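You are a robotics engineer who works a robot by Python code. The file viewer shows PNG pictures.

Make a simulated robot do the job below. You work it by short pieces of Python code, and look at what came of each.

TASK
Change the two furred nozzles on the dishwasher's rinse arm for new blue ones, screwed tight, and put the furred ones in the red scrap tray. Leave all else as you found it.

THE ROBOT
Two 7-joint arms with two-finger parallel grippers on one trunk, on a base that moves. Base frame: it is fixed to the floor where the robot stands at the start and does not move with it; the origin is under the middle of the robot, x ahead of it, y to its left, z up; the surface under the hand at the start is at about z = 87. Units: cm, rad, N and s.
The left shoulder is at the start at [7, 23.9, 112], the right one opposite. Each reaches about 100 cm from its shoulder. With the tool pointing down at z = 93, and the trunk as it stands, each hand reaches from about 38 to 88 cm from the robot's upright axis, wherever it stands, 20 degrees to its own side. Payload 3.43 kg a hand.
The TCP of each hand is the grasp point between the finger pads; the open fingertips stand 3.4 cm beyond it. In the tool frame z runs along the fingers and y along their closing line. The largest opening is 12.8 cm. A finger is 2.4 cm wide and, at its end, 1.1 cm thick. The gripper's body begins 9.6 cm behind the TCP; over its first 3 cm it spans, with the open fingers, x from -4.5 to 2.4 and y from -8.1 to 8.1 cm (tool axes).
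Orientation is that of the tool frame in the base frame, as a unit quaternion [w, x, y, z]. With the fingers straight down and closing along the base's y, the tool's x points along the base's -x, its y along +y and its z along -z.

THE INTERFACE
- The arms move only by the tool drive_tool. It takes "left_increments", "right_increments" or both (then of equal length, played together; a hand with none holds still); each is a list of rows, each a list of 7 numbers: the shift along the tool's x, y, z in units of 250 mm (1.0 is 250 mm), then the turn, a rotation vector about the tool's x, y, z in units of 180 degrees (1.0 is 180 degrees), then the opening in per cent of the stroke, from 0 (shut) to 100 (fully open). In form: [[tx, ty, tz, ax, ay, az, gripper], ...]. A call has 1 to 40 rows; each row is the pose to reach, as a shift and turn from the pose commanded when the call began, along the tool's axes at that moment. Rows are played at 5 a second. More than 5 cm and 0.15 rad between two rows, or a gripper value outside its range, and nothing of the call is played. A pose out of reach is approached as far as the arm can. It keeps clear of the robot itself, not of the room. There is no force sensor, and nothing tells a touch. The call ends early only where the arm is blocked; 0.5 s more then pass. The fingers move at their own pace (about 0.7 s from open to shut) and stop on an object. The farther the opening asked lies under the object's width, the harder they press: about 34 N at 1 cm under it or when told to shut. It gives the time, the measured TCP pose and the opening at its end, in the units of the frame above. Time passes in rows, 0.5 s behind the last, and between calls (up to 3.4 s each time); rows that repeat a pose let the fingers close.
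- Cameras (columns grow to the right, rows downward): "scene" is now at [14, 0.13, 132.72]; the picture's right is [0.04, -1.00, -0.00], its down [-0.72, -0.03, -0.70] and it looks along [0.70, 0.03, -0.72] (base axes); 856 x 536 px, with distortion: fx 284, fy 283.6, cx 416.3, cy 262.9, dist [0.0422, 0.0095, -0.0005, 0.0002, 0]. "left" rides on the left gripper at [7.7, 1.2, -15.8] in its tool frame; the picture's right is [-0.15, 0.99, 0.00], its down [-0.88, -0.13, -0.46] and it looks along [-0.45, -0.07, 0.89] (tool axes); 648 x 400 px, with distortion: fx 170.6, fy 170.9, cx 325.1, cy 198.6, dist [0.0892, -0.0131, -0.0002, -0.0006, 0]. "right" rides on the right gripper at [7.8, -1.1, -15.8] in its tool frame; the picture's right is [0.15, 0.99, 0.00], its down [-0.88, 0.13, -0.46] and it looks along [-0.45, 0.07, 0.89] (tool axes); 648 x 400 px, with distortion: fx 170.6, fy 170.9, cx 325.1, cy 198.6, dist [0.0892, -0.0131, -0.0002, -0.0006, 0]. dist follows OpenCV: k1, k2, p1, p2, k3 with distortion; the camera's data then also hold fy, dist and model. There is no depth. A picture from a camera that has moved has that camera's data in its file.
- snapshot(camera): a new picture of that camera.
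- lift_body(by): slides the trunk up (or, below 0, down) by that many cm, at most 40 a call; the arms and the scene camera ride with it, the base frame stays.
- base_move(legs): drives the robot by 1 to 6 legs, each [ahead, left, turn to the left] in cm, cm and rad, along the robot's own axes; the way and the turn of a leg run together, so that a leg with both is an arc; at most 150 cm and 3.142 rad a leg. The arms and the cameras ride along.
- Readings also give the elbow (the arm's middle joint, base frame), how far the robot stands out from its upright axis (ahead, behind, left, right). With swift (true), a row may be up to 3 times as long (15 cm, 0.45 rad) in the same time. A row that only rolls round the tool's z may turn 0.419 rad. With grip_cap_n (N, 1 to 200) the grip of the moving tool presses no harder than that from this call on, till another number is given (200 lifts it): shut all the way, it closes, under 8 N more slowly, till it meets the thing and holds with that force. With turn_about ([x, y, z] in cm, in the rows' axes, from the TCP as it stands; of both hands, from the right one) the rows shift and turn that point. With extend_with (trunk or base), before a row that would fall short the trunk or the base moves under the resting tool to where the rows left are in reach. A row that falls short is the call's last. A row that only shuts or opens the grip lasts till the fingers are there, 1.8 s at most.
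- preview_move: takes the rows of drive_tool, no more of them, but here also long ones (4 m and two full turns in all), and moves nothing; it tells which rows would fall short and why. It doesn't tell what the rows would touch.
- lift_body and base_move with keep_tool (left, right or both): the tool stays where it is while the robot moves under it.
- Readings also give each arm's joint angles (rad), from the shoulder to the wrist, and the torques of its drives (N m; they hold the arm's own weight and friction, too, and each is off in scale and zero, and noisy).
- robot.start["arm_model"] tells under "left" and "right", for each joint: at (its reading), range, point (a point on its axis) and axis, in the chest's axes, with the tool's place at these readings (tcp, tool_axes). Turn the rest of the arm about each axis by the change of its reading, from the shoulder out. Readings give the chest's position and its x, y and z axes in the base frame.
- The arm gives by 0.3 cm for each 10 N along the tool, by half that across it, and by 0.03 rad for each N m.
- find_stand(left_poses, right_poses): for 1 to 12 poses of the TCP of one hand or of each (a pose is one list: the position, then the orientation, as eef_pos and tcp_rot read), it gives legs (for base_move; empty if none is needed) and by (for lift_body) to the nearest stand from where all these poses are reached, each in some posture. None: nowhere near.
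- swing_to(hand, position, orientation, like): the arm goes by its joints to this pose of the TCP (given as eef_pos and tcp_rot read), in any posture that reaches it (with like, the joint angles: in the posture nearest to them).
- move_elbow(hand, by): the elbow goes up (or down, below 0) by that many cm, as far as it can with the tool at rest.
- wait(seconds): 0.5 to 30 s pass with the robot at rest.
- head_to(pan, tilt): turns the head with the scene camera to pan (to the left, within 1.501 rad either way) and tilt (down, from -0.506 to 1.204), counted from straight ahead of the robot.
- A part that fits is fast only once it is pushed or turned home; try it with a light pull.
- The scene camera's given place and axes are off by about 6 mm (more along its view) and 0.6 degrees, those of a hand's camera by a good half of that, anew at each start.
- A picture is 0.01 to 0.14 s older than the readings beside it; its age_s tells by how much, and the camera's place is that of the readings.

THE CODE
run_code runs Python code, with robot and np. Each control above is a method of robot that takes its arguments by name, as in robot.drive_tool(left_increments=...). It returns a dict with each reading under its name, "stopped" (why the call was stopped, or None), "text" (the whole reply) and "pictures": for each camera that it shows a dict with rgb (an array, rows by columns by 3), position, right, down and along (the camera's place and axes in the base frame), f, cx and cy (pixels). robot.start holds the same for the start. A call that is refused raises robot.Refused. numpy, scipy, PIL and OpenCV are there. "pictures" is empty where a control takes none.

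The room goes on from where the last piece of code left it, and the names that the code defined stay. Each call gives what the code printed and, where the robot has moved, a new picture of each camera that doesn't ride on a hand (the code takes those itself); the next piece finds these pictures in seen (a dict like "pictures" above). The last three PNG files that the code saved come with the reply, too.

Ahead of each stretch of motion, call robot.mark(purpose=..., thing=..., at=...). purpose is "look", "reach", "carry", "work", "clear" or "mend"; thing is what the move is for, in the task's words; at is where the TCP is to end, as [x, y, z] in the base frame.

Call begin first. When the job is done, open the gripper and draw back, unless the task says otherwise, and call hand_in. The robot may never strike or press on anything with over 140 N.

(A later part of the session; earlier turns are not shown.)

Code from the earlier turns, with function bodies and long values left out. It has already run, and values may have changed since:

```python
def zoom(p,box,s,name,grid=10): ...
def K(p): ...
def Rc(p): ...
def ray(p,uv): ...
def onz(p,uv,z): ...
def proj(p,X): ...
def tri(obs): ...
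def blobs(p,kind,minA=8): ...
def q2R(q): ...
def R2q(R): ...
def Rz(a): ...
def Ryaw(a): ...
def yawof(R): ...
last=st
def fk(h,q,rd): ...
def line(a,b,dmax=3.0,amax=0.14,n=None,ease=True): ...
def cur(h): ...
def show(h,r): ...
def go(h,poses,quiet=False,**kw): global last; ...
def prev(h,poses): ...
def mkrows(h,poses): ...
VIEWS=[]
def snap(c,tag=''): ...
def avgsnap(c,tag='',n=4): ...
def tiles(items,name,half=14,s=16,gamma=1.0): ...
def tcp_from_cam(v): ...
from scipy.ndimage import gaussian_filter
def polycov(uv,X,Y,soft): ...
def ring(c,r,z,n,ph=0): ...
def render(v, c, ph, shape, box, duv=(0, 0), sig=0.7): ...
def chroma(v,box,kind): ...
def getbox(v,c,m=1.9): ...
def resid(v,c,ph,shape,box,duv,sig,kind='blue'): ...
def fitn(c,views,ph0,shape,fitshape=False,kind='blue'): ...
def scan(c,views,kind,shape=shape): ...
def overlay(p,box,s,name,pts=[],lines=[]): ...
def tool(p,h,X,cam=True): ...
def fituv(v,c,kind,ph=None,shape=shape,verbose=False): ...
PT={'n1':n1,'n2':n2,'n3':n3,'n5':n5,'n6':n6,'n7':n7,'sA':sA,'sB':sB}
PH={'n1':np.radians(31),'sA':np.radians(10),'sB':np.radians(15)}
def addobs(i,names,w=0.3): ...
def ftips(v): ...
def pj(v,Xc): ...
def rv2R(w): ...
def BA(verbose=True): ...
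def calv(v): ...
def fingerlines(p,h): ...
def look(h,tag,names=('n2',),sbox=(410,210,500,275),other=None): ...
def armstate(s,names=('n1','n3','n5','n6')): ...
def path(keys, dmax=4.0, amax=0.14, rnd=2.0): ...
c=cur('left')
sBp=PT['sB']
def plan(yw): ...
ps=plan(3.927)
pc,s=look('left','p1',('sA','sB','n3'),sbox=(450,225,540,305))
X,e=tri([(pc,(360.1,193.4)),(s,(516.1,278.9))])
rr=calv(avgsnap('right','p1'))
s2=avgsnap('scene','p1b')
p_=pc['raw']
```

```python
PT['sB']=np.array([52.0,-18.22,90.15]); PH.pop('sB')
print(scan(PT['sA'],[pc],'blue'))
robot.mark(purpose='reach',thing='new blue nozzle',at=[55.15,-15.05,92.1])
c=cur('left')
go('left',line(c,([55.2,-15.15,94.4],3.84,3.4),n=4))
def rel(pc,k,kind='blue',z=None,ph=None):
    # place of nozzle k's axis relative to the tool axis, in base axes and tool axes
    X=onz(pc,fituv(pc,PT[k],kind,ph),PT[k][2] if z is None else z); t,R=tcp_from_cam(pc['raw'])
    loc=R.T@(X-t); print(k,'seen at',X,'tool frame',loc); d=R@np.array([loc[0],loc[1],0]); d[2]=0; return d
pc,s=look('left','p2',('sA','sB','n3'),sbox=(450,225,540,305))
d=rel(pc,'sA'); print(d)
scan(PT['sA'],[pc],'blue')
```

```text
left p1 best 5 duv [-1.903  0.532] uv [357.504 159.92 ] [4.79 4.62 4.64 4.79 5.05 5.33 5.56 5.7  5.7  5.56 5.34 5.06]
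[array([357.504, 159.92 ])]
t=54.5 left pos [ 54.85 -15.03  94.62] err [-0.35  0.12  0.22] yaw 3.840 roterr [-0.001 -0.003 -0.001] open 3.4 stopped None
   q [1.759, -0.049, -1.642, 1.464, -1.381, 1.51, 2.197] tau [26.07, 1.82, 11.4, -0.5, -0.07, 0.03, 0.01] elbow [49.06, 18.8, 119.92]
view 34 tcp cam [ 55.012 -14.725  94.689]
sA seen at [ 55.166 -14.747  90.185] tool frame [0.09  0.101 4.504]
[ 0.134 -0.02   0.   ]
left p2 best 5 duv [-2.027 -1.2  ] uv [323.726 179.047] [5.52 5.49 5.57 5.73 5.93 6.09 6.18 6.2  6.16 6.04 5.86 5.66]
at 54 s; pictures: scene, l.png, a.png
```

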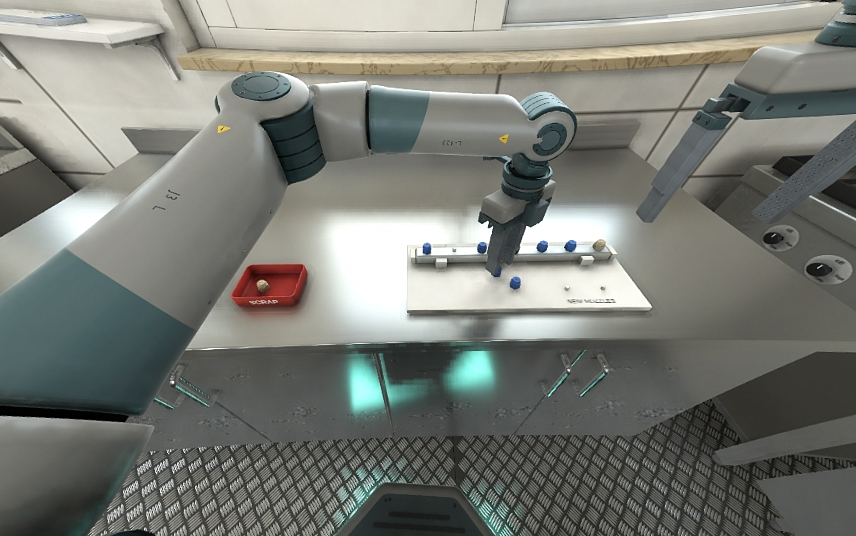

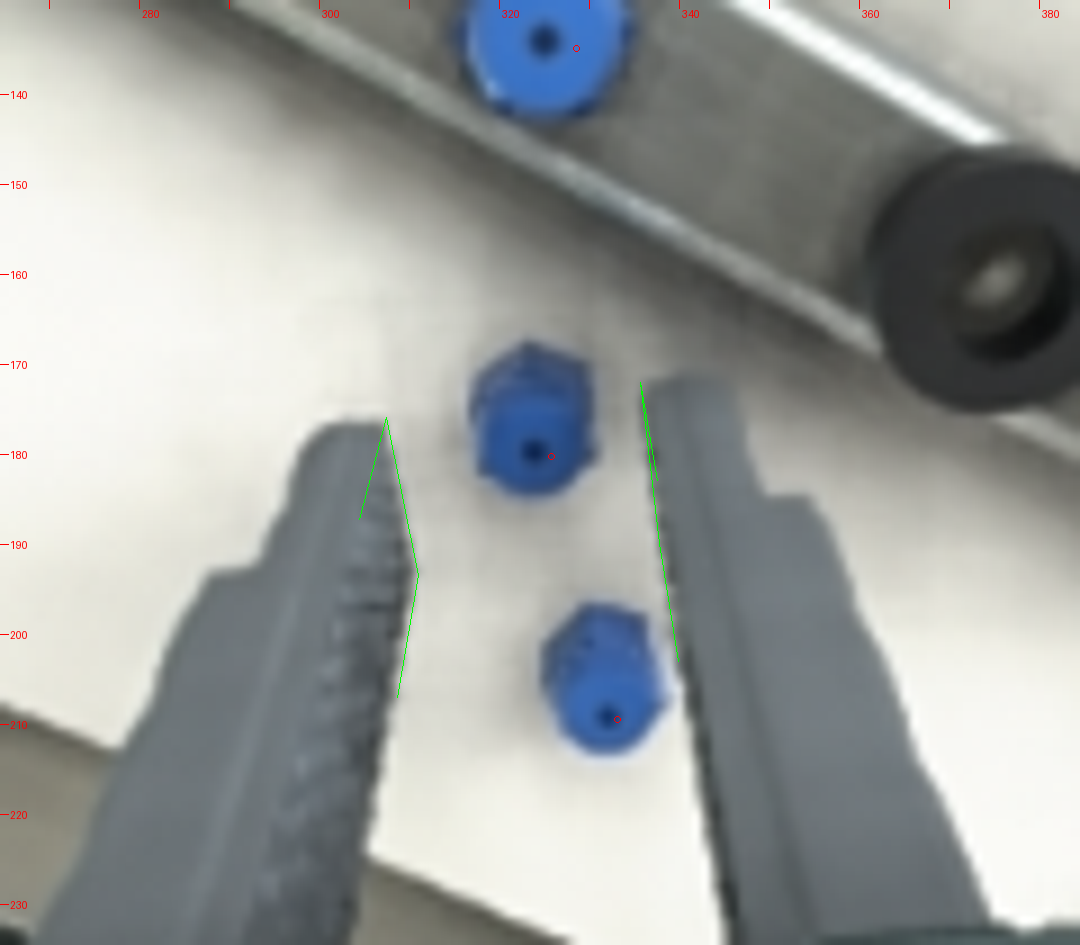

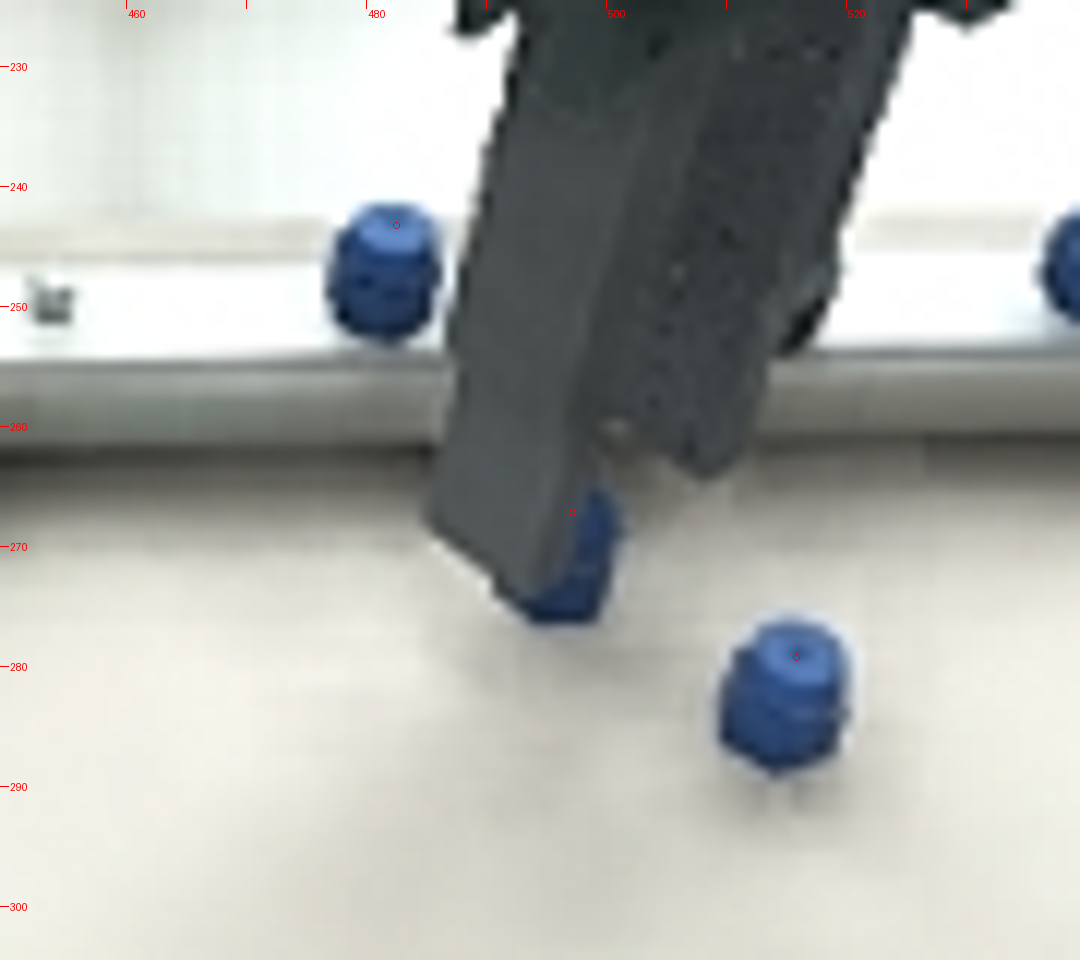

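```python
c=cur('left'); tgt=c[0]+d*0.9; tgt[2]=91.9
ps=line(c,(tgt,3.765,3.2),n=3)+[(tgt,3.765,3.2),(tgt,3.765,0)]
go('left',ps)
pc,s=look('left','p3',('sA','sB','n3'),sbox=(450,225,540,305))
d=rel(pc,'sA'); print(d)
```

```text
t=56.1 left pos [ 55.17 -15.1   92.06] err [-0.15   0.068  0.16 ] yaw 3.765 roterr [ 0.003 -0.001 -0.003] open 2.02 stopped None
   q [1.724, -0.054, -1.665, 1.463, -1.415, 1.487, 2.122] tau [25.99, 0.93, 11.44, -0.99, 0.02, 0.21, -0.07] elbow [48.89, 18.43, 118.33]
view 36 tcp cam [ 55.176 -15.076  92.089]
sA seen at [ 55.185 -15.043  90.185] tool frame [ 0.018 -0.028  1.903]
[-0.001  0.033  0.   ]
at 56 s; pictures: scene, l.png, a.png
```

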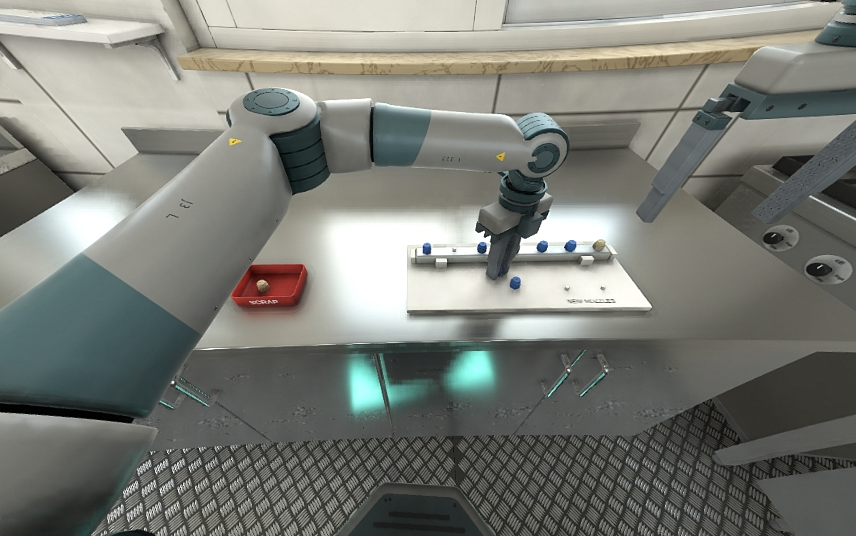

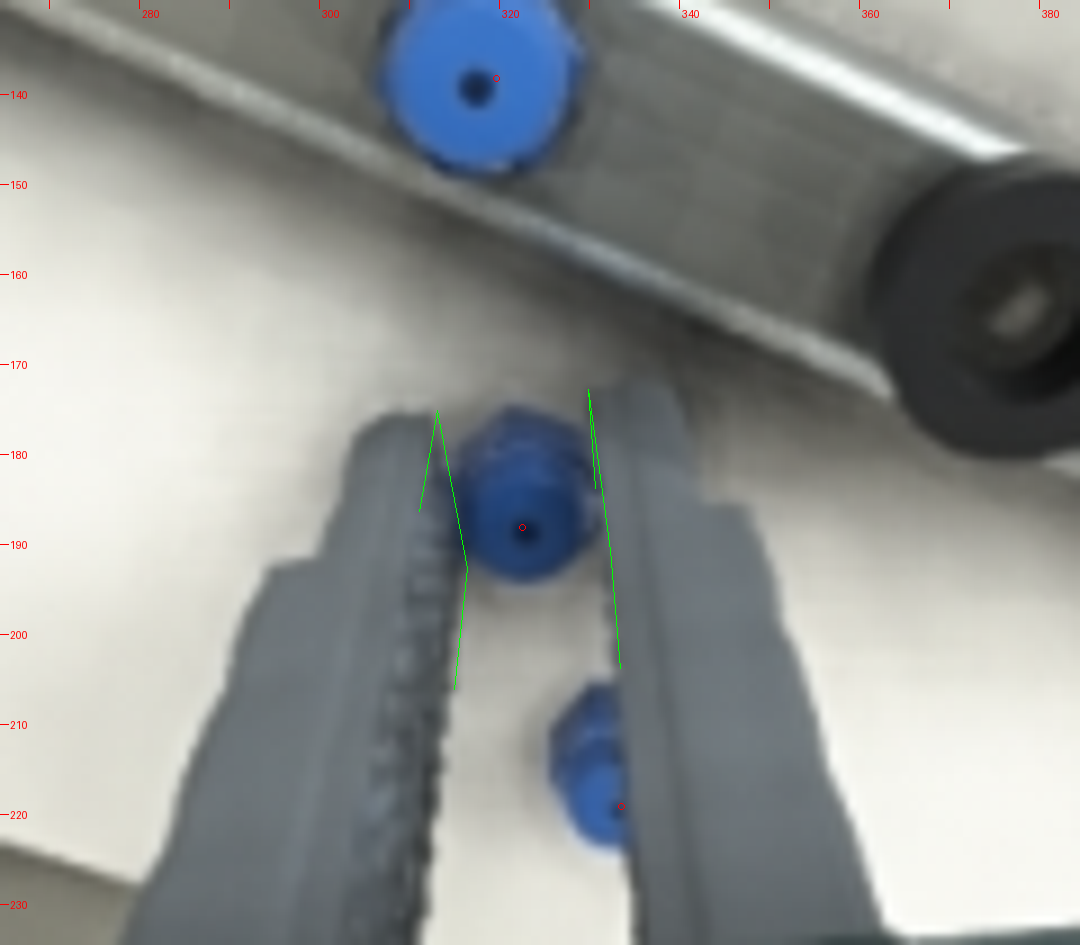

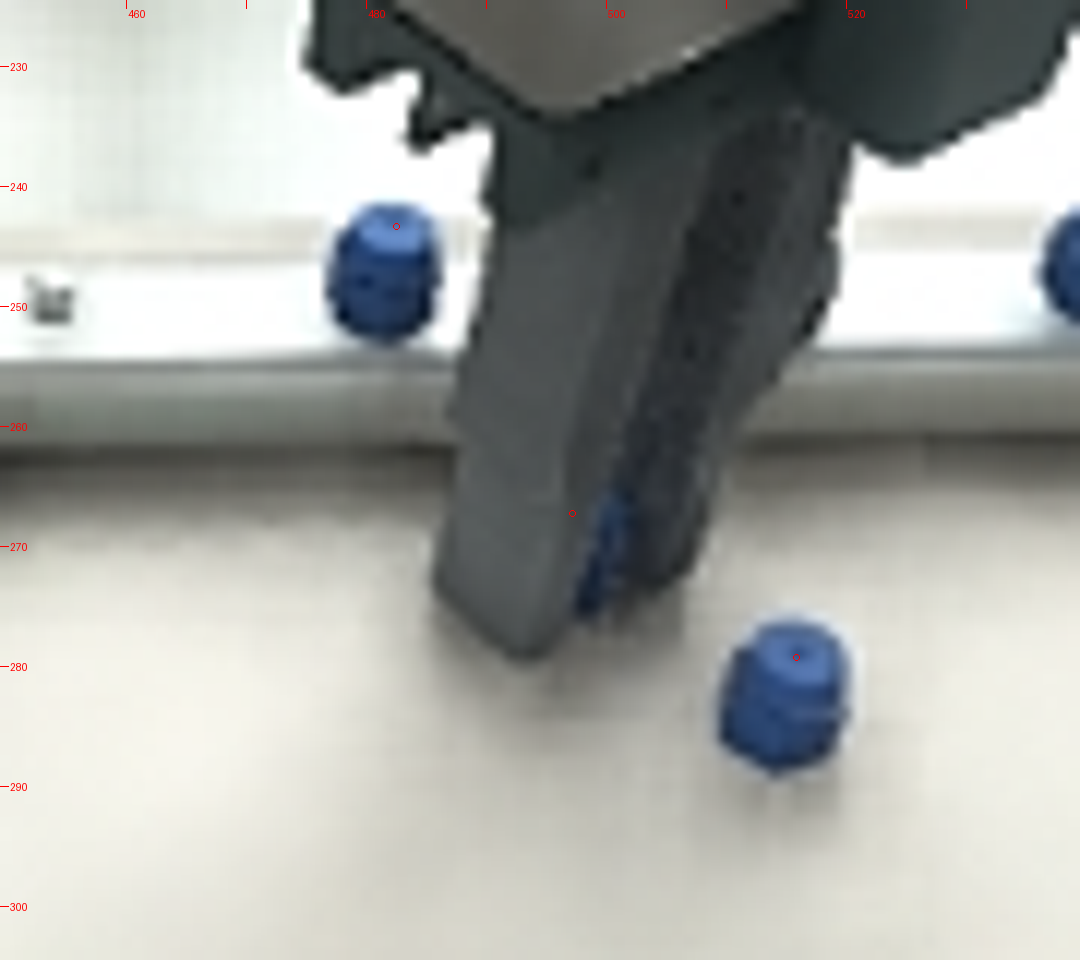

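```python
robot.mark(purpose='carry',thing='new blue nozzle to the left stud of the rinse arm',at=[59.65,-6.2,94.7])
c=cur('left')
ps=path([c,(c[0]+[0,0,6.6],3.95,0),([59.66,-6.3,98.5],4.6,0),([59.66,-6.3,97.0],4.66,0)],dmax=2.5,rnd=1.5)
for p_ in ps: print(p_[0],round(p_[1],2))
go('left',ps)
pc,s=look('left','c1',('n1','n2','n3'))
zoom(pc,(280,110,370,220),10,'l.png')
d1=rel(pc,'n1'); print(d1-(PT['n1']-PT['n2']))
print(armstate(s,('n1','n3')))
```

```text
[ 55.32  -15.168  92.506] 3.78
[ 55.32  -15.168  94.082] 3.83
[ 55.32  -15.168  96.506] 3.89
[ 55.759 -14.272  98.227] 4.01
[ 56.615 -12.523  98.499] 4.14
[ 57.521 -10.672  98.5  ] 4.28
[58.427 -8.819 98.5  ] 4.42
[59.318 -6.999 98.441] 4.55
[59.66  -6.3   97.606] 4.64
[59.66 -6.3  97.  ] 4.66
t=58.6 left pos [59.6  -6.01 97.06] err [-0.06  0.29  0.06] yaw 4.660 roterr [-0.003 -0.003 -0.001] open 2.02 stopped None
   q [1.824, 0.131, -1.689, 1.504, -1.321, 1.501, 2.866] tau [27.09, 0.66, 10.75, -1.41, -0.01, 0.22, 0.03] elbow [48.75, 26.43, 122.51]
view 38 tcp cam [59.59  -5.927 97.096]
n1 seen at [59.18  -0.184 92.334] tool frame [ 5.708 -0.742  4.764]
[-0.033 -0.251 -0.001]
{'n1': array([-0.29,  0.27]), 'n3': array([-0.31,  0.54])}
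at 59 s; pictures: scene, a.png, l.png
```

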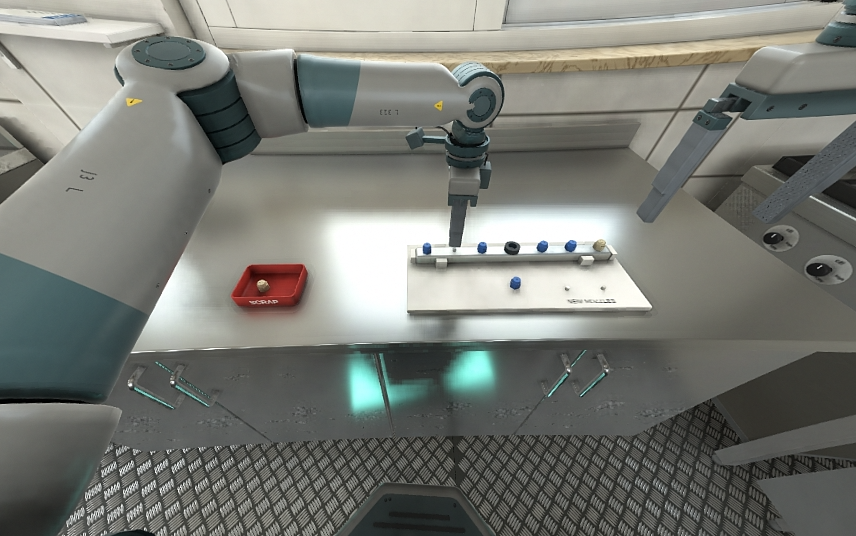

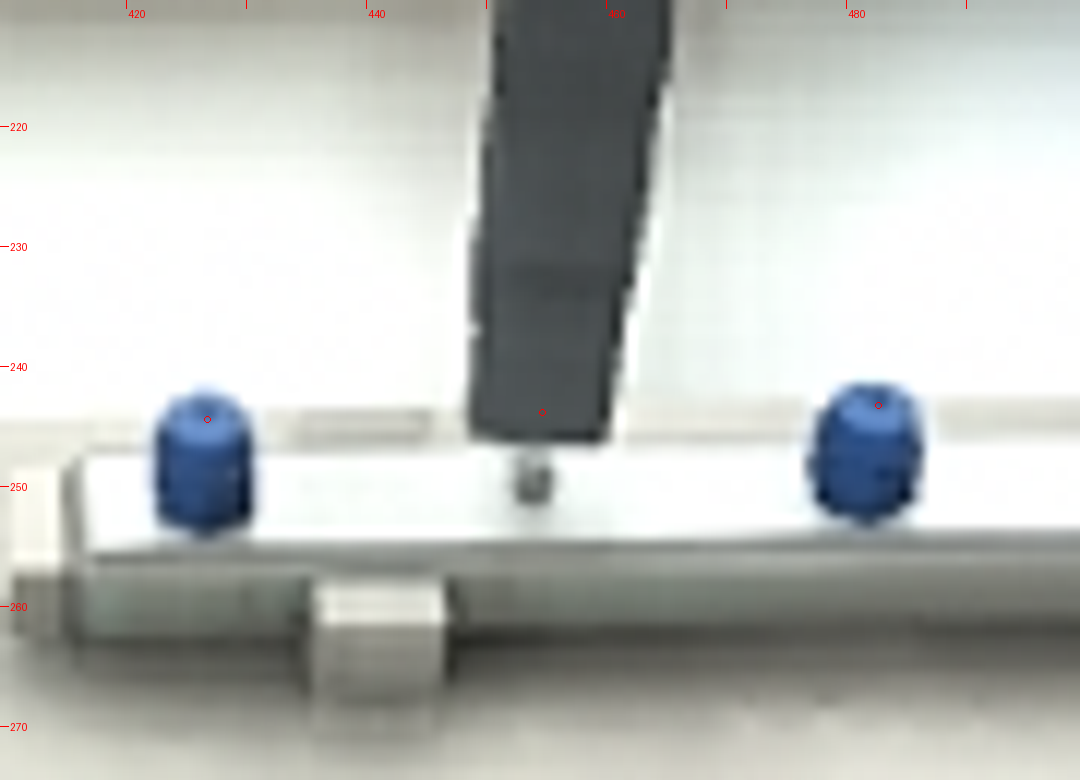

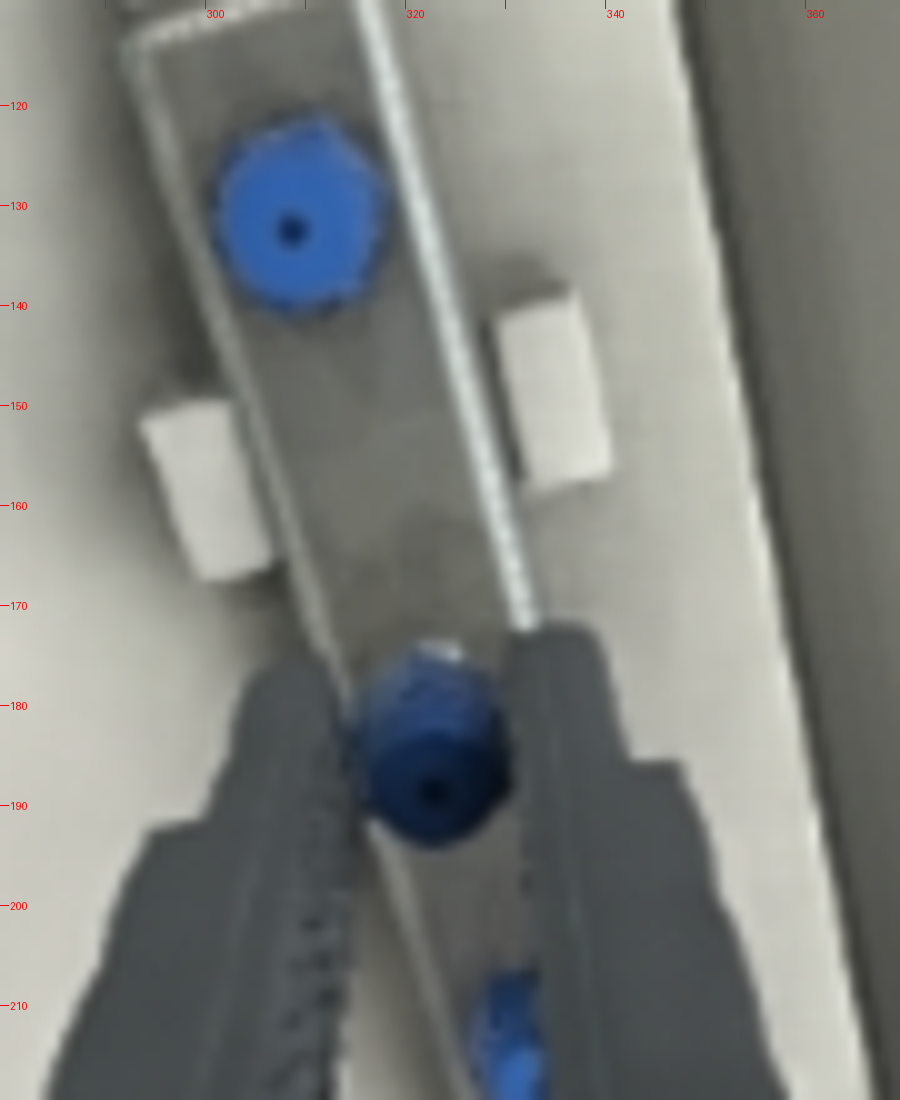

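```python
for i in (12,20,26):
    v=calv(VIEWS[i]); print(rel(v,'n1')-(PT['n1']-PT['n2']), fituv(v,tool(VIEWS[i],'left',[0,0,1.9])[0],'tan')-proj(v,tool(VIEWS[i],'left',[0,0,1.9]))[0])
c=cur('left')
go('left',line(c,(c[0]+[-0.02,-0.2,-1.6],4.66,0),n=3))
pc,s=look('left','c2',('n1','n2','n3'))
d1=rel(pc,'n1'); print(d1-(PT['n1']-PT['n2']))
print(armstate(s,('n1','n3')))
```

```text
n1 seen at [59.194 -0.369 92.334] tool frame [ 6.002 -0.724  2.116]
[ 0.018  0.043 -0.001] [-0.48  -0.745]
n1 seen at [59.179 -0.3   92.334] tool frame [ 5.879 -0.73   2.446]
[ 0.001 -0.079 -0.001] [-0.763 -0.335]
n1 seen at [59.256 -0.136 92.334] tool frame [ 5.985 -0.764  2.775]
[-0.04   0.026 -0.001] [-0.796 -0.137]
t=59.6 left pos [59.61 -6.19 95.77] err [-0.03  0.31  0.37] yaw 4.660 roterr [-0.    -0.003 -0.001] open 2.02 stopped None
   q [1.803, 0.126, -1.702, 1.506, -1.339, 1.484, 2.873] tau [27.04, 1.3, 10.59, -1.58, -0.11, 0.01, -0.01] elbow [49.11, 25.92, 121.58]
view 40 tcp cam [59.511 -5.995 95.626]
n1 seen at [59.084 -0.058 92.334] tool frame [ 5.903 -0.755  3.296]
[-0.042 -0.056 -0.001]
{'n1': array([-0.31,  0.25]), 'n3': array([-0.28,  0.52])}
at 60 s; pictures: scene, l.png, a.png
```

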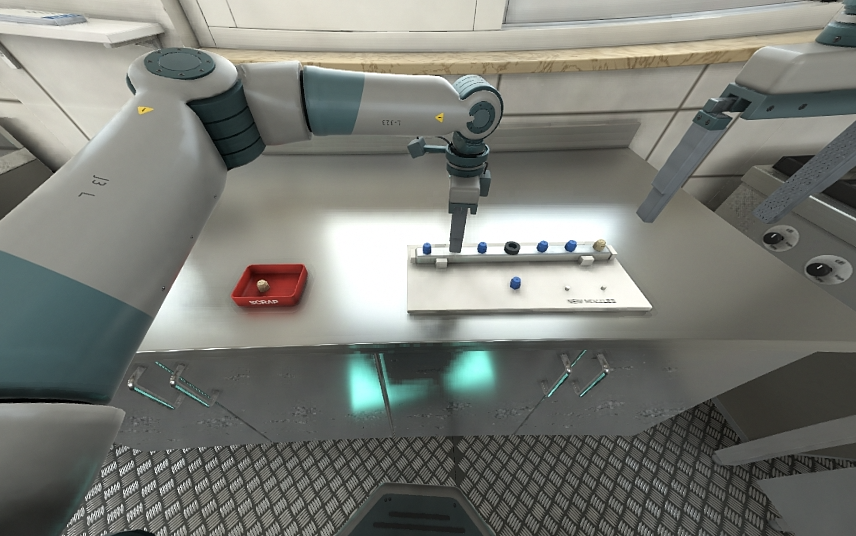

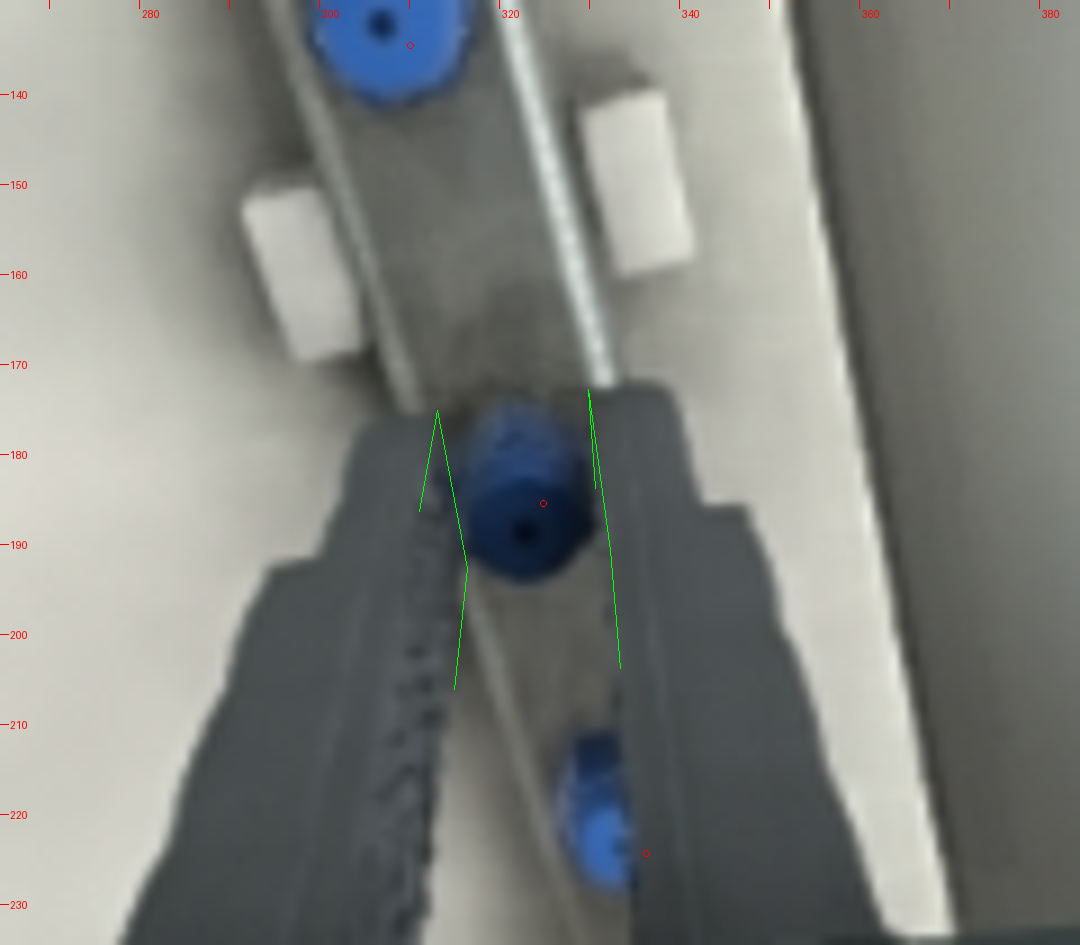

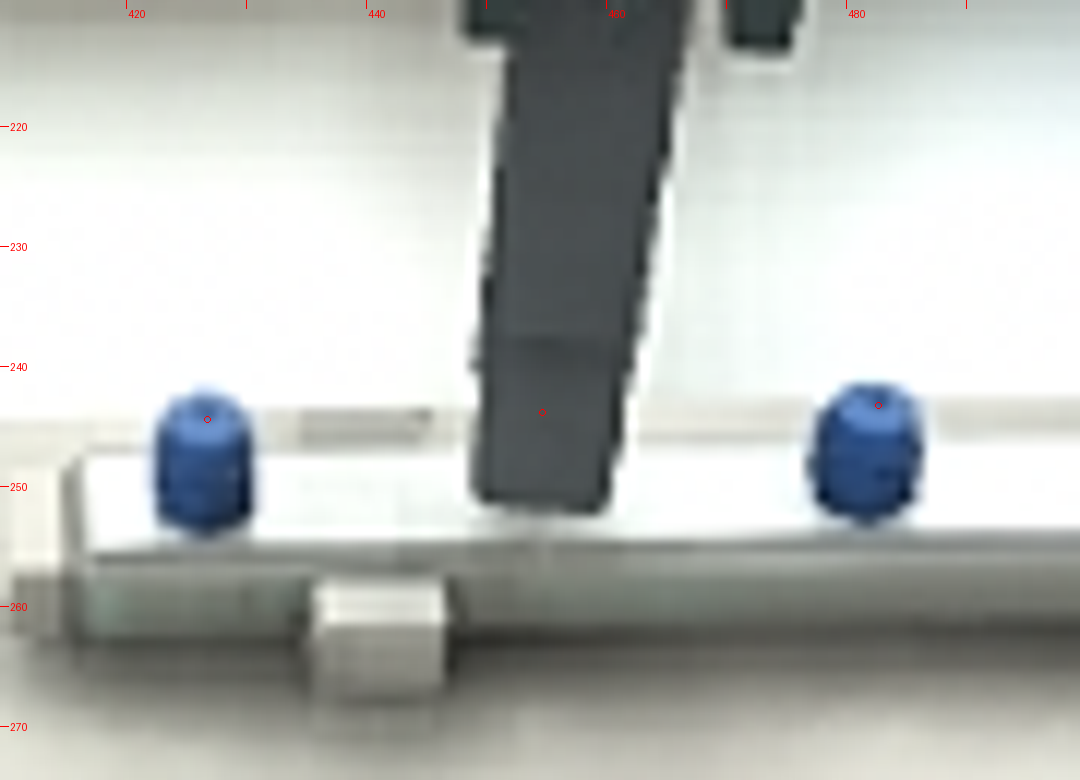

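```python
c=cur('left')
go('left',line(c,(c[0]+[-0.02,-0.03,-1.2],4.66,0),n=4))
pc,s=look('left','c3',('n1','n2','n3'))
d1=rel(pc,'n1'); print(d1-(PT['n1']-PT['n2']))
print(armstate(s,('n1','n3')))
def hole(v,uv0,r=2):
    u,w=int(round(uv0[0])),int(round(uv0[1])); a=v['rgb'][w-r-1:w+r+2,u-r-1:u+r+2,2].astype(float)
    a=gaussian_filter(a,0.5); j=np.unravel_index(np.argmin(a[1:-1,1:-1]),(2*r+1,2*r+1)); u=u-r+j[1]; w=w-r+j[0]
    a=v['rgb'][w-2:w+3,u-2:u+3,2].astype(float); wt=np.clip(np.percentile(a,70)-a,0,None)
    Y,X=np.mgrid[-2:3,-2:3]; return np.array([u+(wt*X).sum()/wt.sum(),w+(wt*Y).sum()/wt.sum()])
for i in (36,38,40,42): print(i,hole(VIEWS[i],(323,188.5)))
```

```text
t=60.9 left pos [59.58 -6.35 94.68] err [-0.04  0.18  0.48] yaw 4.660 roterr [ 0.003 -0.003 -0.003] open 2.01 stopped None
   q [1.791, 0.122, -1.712, 1.511, -1.354, 1.471, 2.88] tau [24.05, 0.25, 10.25, -1.04, 0.08, -0.69, -0.01] elbow [49.24, 26.18, 121.21]
view 42 tcp cam [59.458 -6.13  94.588]
n1 seen at [59.102 -0.188 92.334] tool frame [ 5.909 -0.694  2.266]
[ 0.025 -0.053 -0.001]
{'n1': array([-0.12,  0.3 ]), 'n3': array([-0.03,  0.52])}
36 [323.169 188.762]
38 [323.493 189.059]
40 [323.377 189.   ]
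42 [323.105 189.007]
at 61 s; pictures: scene, l.png, a.png
```

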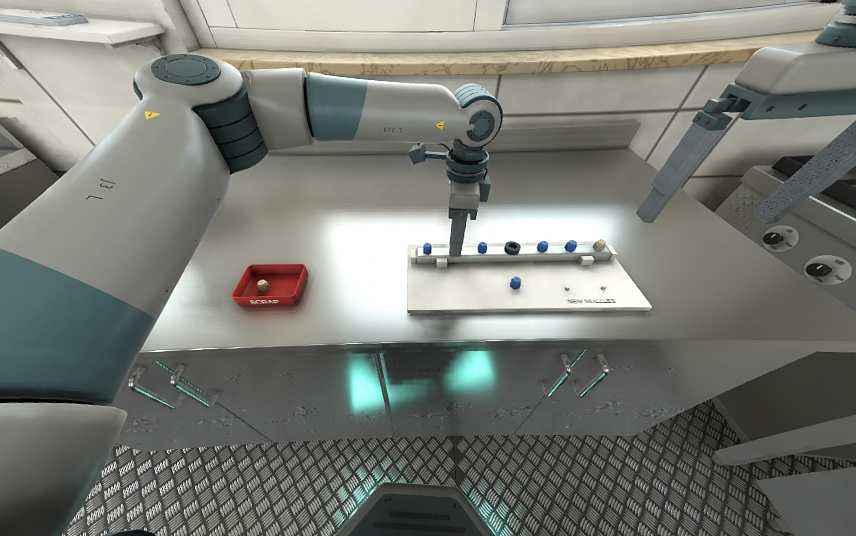

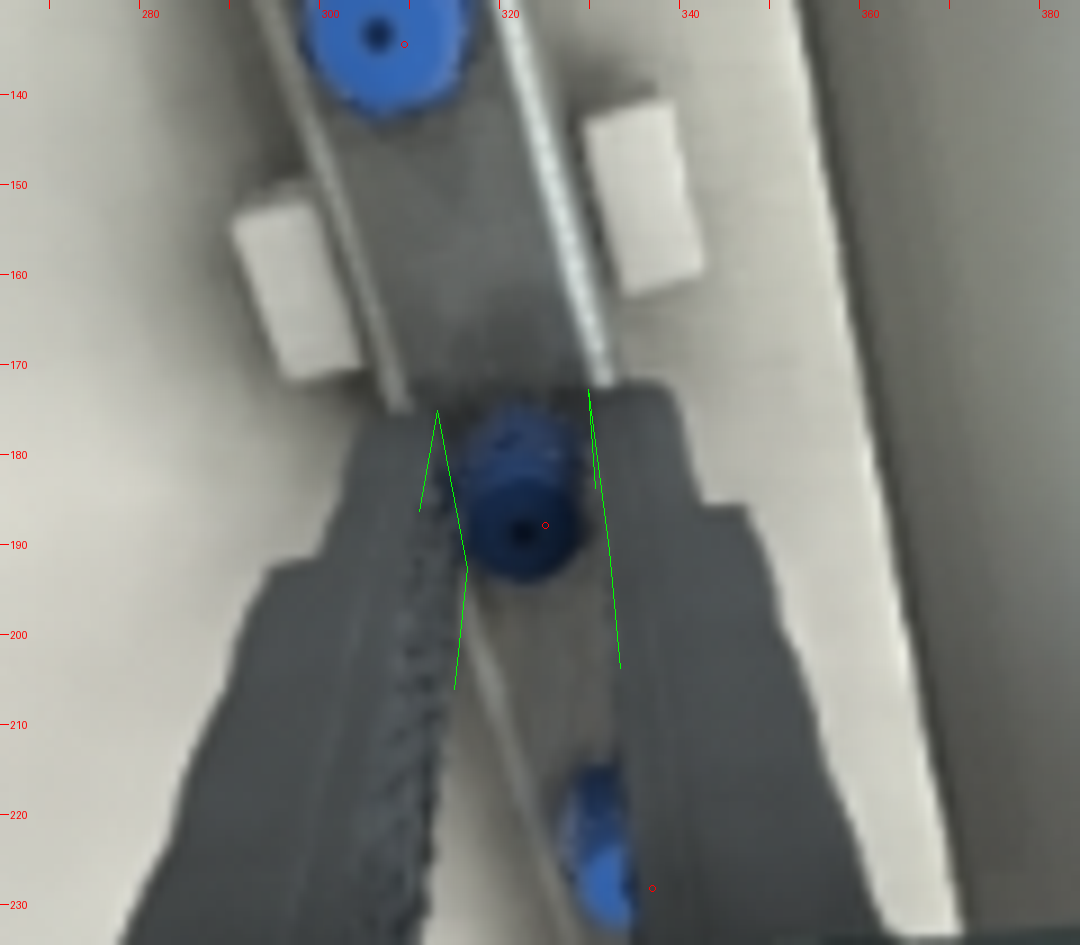

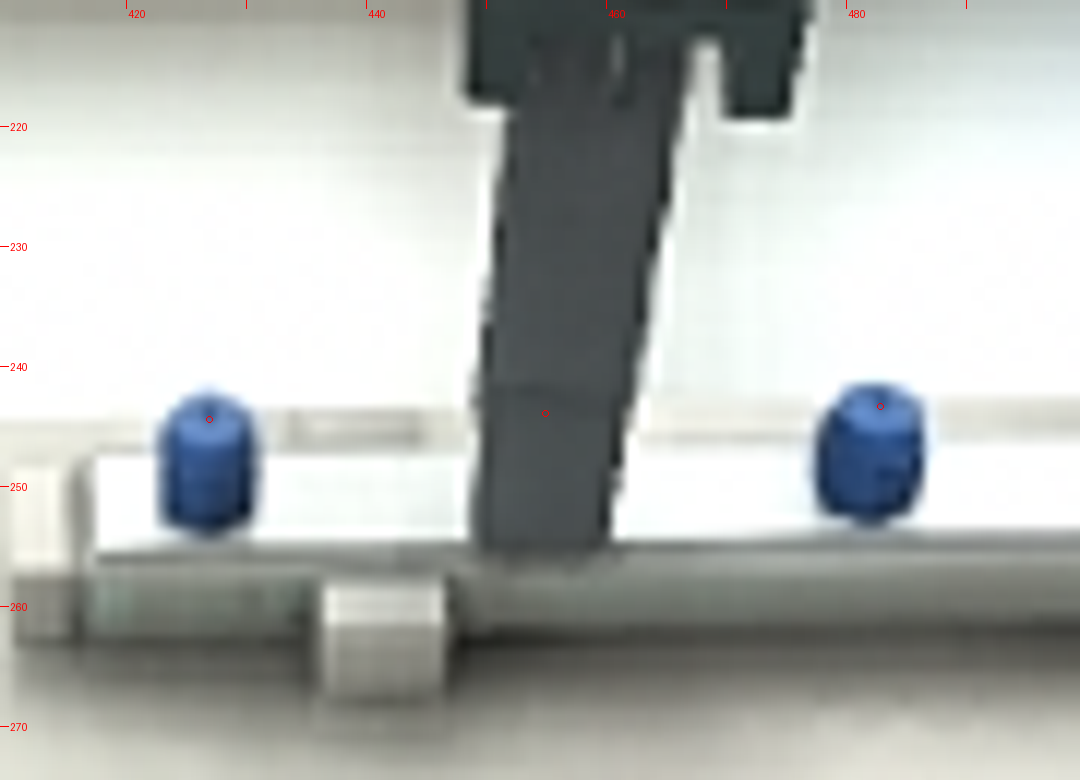

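```python
robot.mark(purpose='work',thing='new blue nozzle on the left stud',at=[59.6,-6.3,94.3])
c=cur('left')
ps=line(c,(c[0]+[0,0.02,-0.02],4.3,0),n=3); ps+=line(ps[-1],(c[0]+[0.03,0.08,-0.1],-1.0,0),amax=0.25)
go('left',ps)
pc,s=look('left','s1',('n1','n2','n3'))
print(armstate(s,('n1','n3')),hole(pc,(323,188.5)))
```

```text
t=66.6 left pos [59.69 -6.48 94.59] err [ 0.04 -0.03  0.49] yaw -1.000 roterr [-0.001 -0.002  0.004] open 2.01 stopped None
   q [1.632, 0.129, -1.485, 1.511, -1.522, 1.662, -2.751] tau [24.49, 0.68, 9.36, 1.79, 0.55, 0.7, -0.05] elbow [49.91, 26.1, 115.07]
view 44 tcp cam [59.642 -6.319 94.528]
{'n1': array([0.41, 0.3 ]), 'n3': array([0.52, 0.59])} [322.792 188.432]
at 67 s; pictures: scene, l.png, a.png
```

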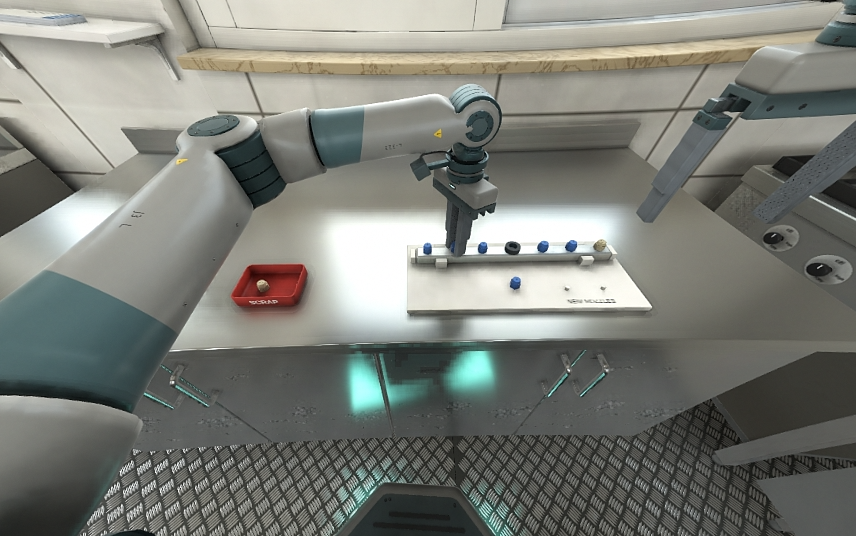

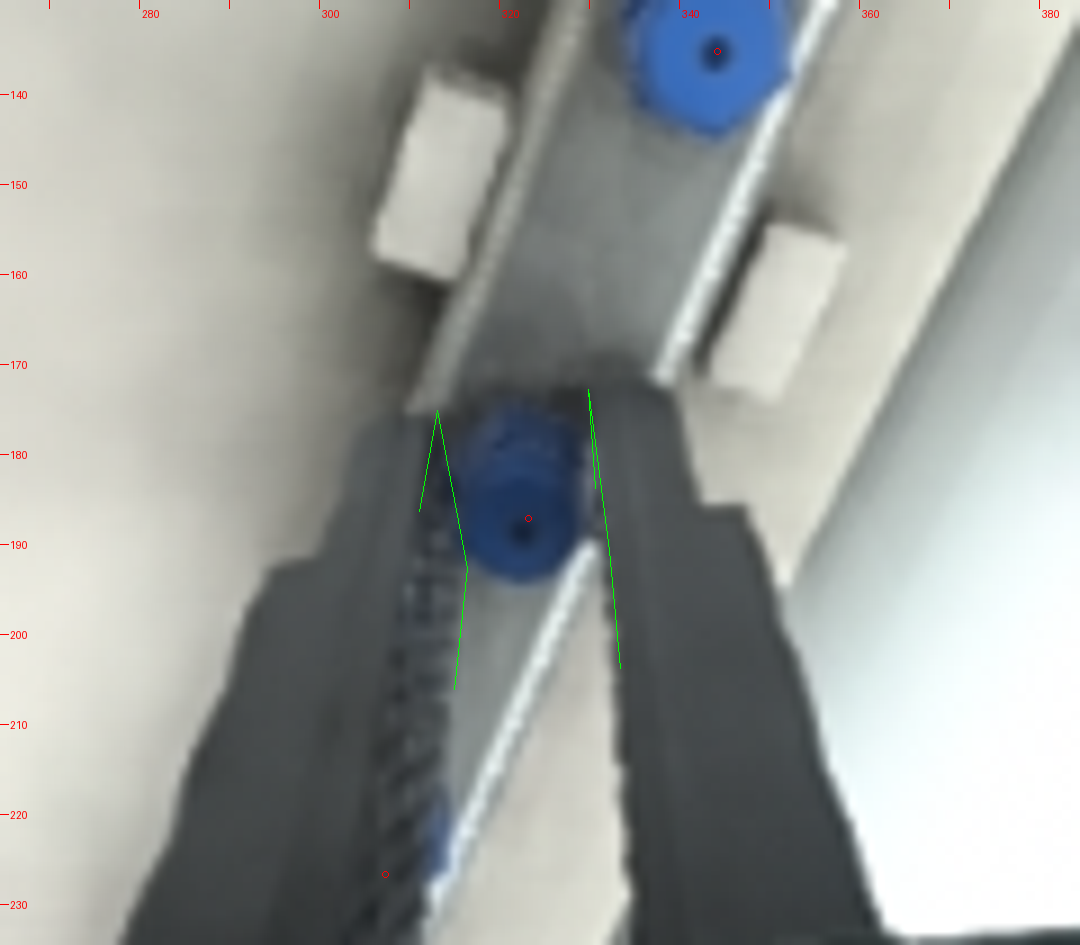

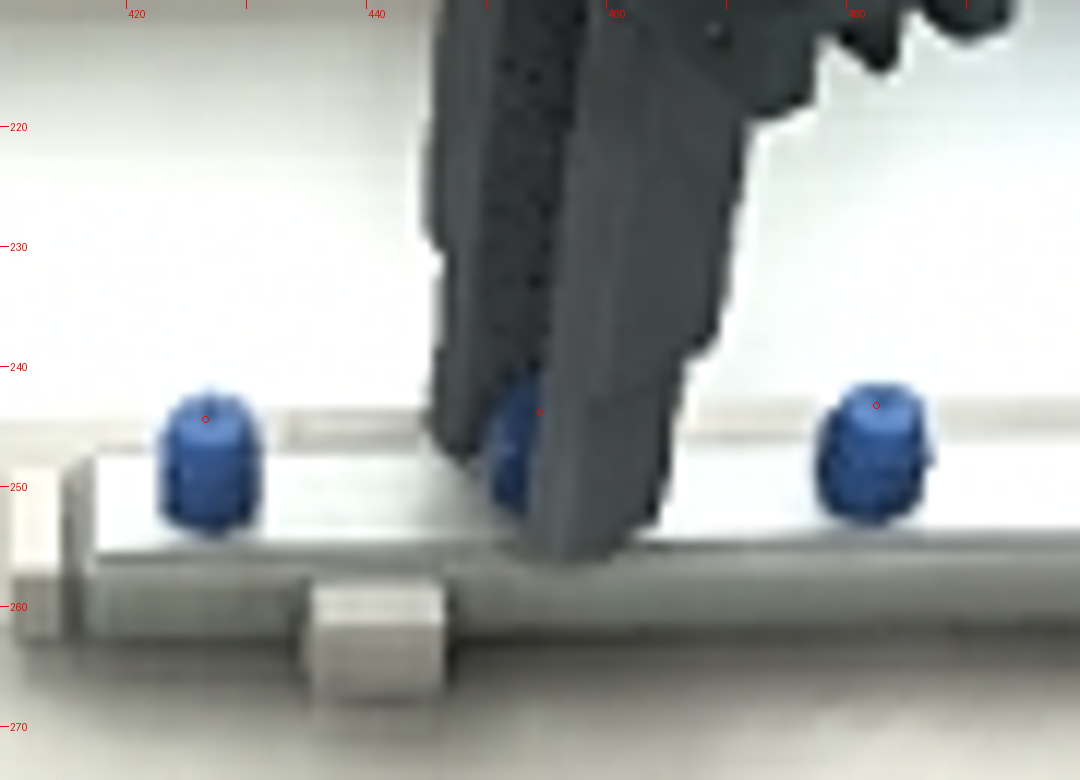

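```python
c=cur('left')
go('left',line(c,(c[0]+[0,0.03,0.8],c[1],0),n=2))
pc,s=look('left','s2',('n1','n2','n3'))
print(armstate(s,('n1','n3')),hole(pc,(323,188.5)))
```

```text
t=67.4 left pos [59.67 -6.33 94.92] err [0.02 0.09 0.02] yaw -1.000 roterr [ 0.004 -0.002  0.001] open 2.01 stopped None
   q [1.639, 0.129, -1.484, 1.511, -1.515, 1.67, -2.754] tau [29.79, 1.49, 12.96, 0.56, -0.05, 0.32, 0.04] elbow [49.83, 26.08, 115.32]
view 46 tcp cam [59.565 -6.276 94.925]
{'n1': array([-0.02, -1.21]), 'n3': array([ 0.21, -0.59])} [322.671 188.422]
at 67 s; pictures: scene, l.png, a.png
```

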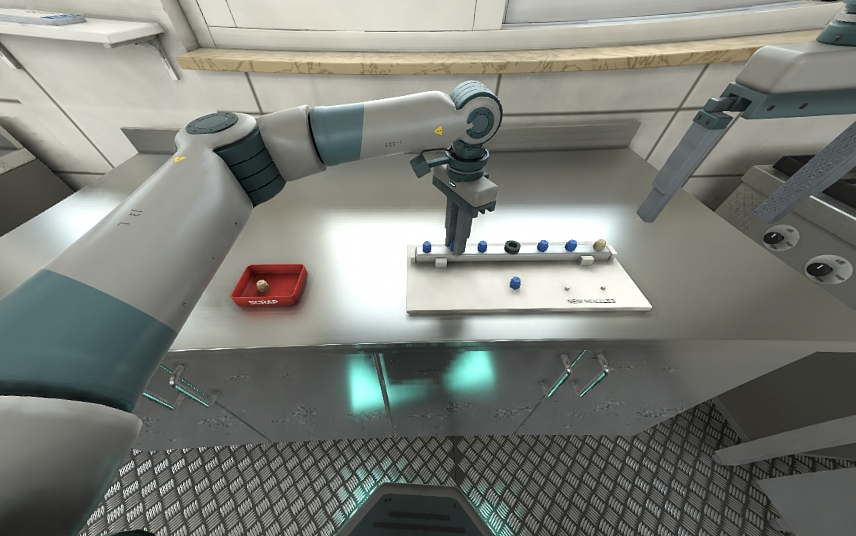

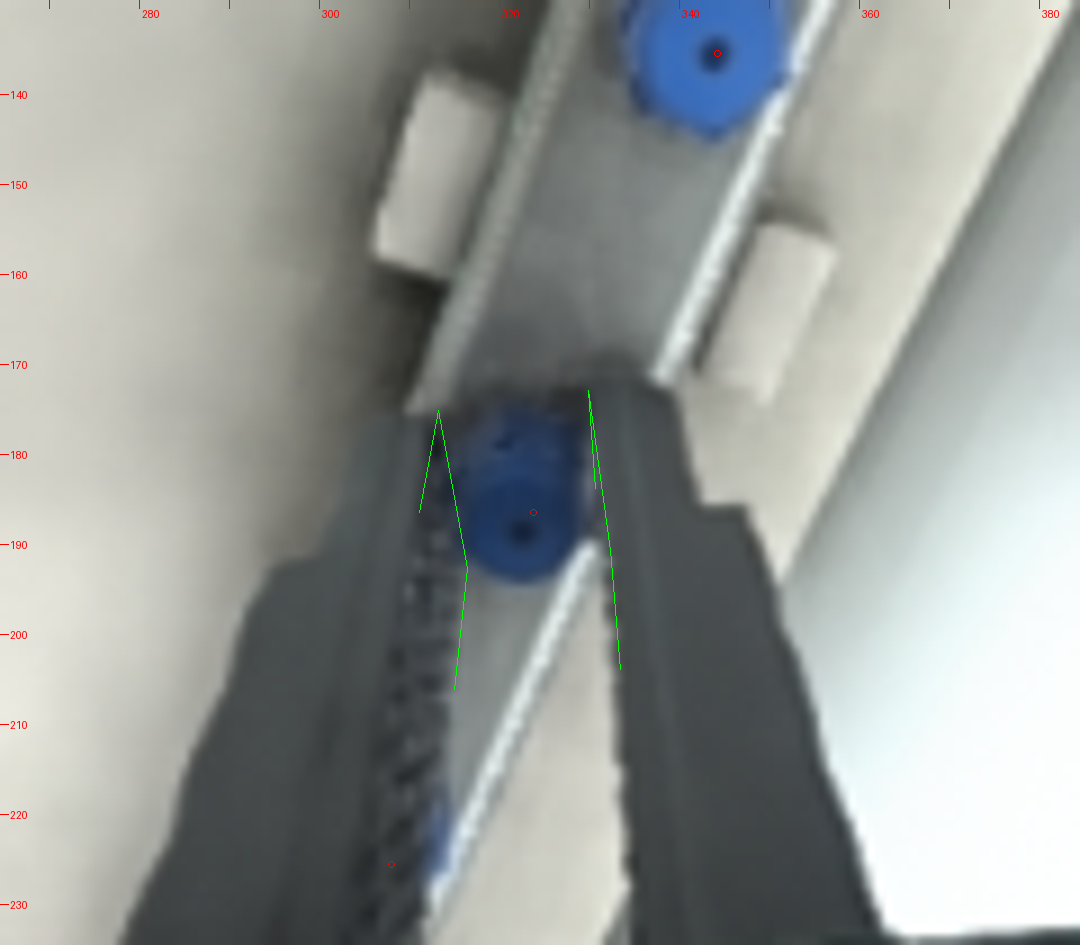

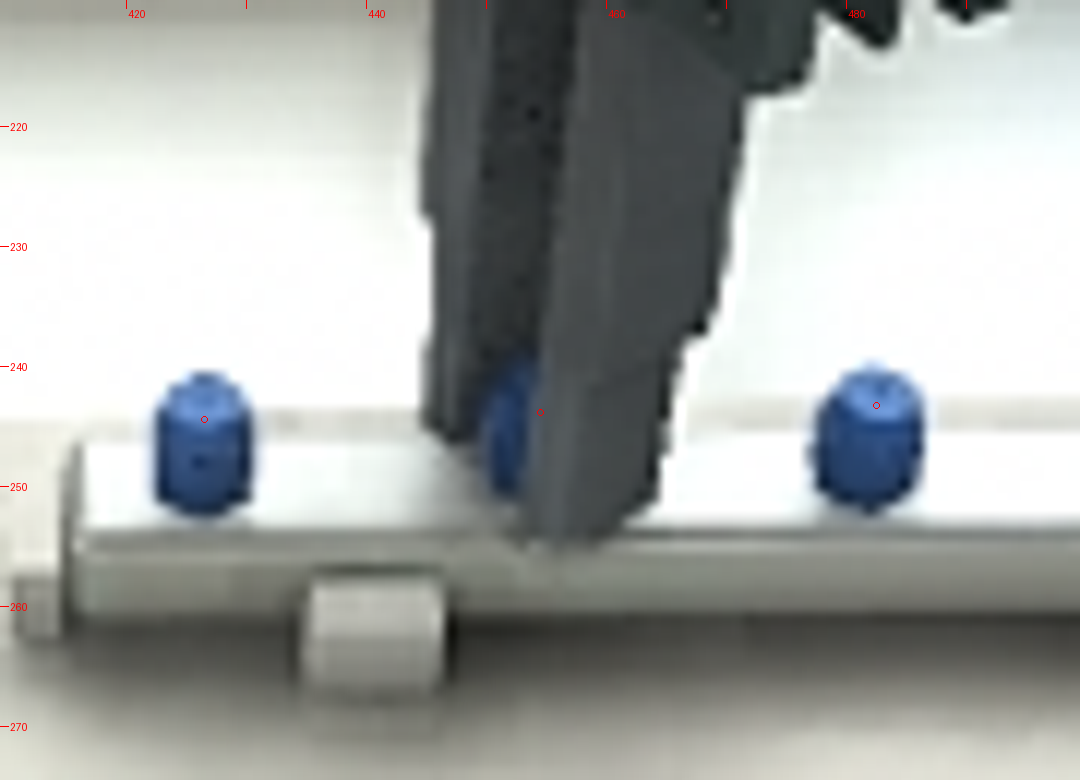

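```python
def restroke(h,p0,y_from,y_to,dz,back=np.radians(300)):
    c=cur(h); p0=np.array(p0,float)
    ps=[(p0,c[1],3.3)]
    ps+=line(ps[-1],(p0,y_from,3.3),amax=0.38)+[(p0,y_from,3.3),(p0,y_from,0)]
    go(h,ps)
    assert 1.8<last[h+'_opening']<2.4
    go(h,line(cur(h),(p0+[0,0,dz],y_to,0),amax=0.27))
c=cur('left'); p0=np.array([c[0][0],c[0][1],94.2])
go('left',line(c,(p0,c[1],0),n=2),quiet=True)
restroke('left',p0,-1.0+np.radians(300),-1.0,-0.1)
pc,s=look('left','s3',('n1','n2','n3'))
print(armstate(s,('n1','n3')),hole(pc,(323,188.5)))
```

```text
t=72.4 left pos [59.67 -6.34 94.41] err [0.02 0.08 0.21] yaw 4.236 roterr [ 0.001 -0.002 -0.003] open 2.01 stopped None
   q [1.766, 0.126, -1.688, 1.513, -1.377, 1.491, 2.459] tau [27.46, 0.61, 11.7, -1.47, -0.11, 0.1, -0.1] elbow [49.3, 26.21, 120.21]
t=77.1 left pos [59.62 -6.19 94.3 ] err [-0.03  0.23  0.2 ] yaw -1.000 roterr [-0.    -0.004 -0.003] open 2.01 stopped None
   q [1.628, 0.131, -1.492, 1.517, -1.525, 1.656, -2.754] tau [27.24, -0.21, 11.47, 1.1, 0.47, 0.5, -0.08] elbow [49.69, 26.41, 115.14]
view 48 tcp cam [59.473 -6.355 94.277]
{'n1': array([-0.12,  0.33]), 'n3': array([-0.17,  0.52])} [322.695 188.87 ]
at 77 s; pictures: scene, l.png, a.png
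```

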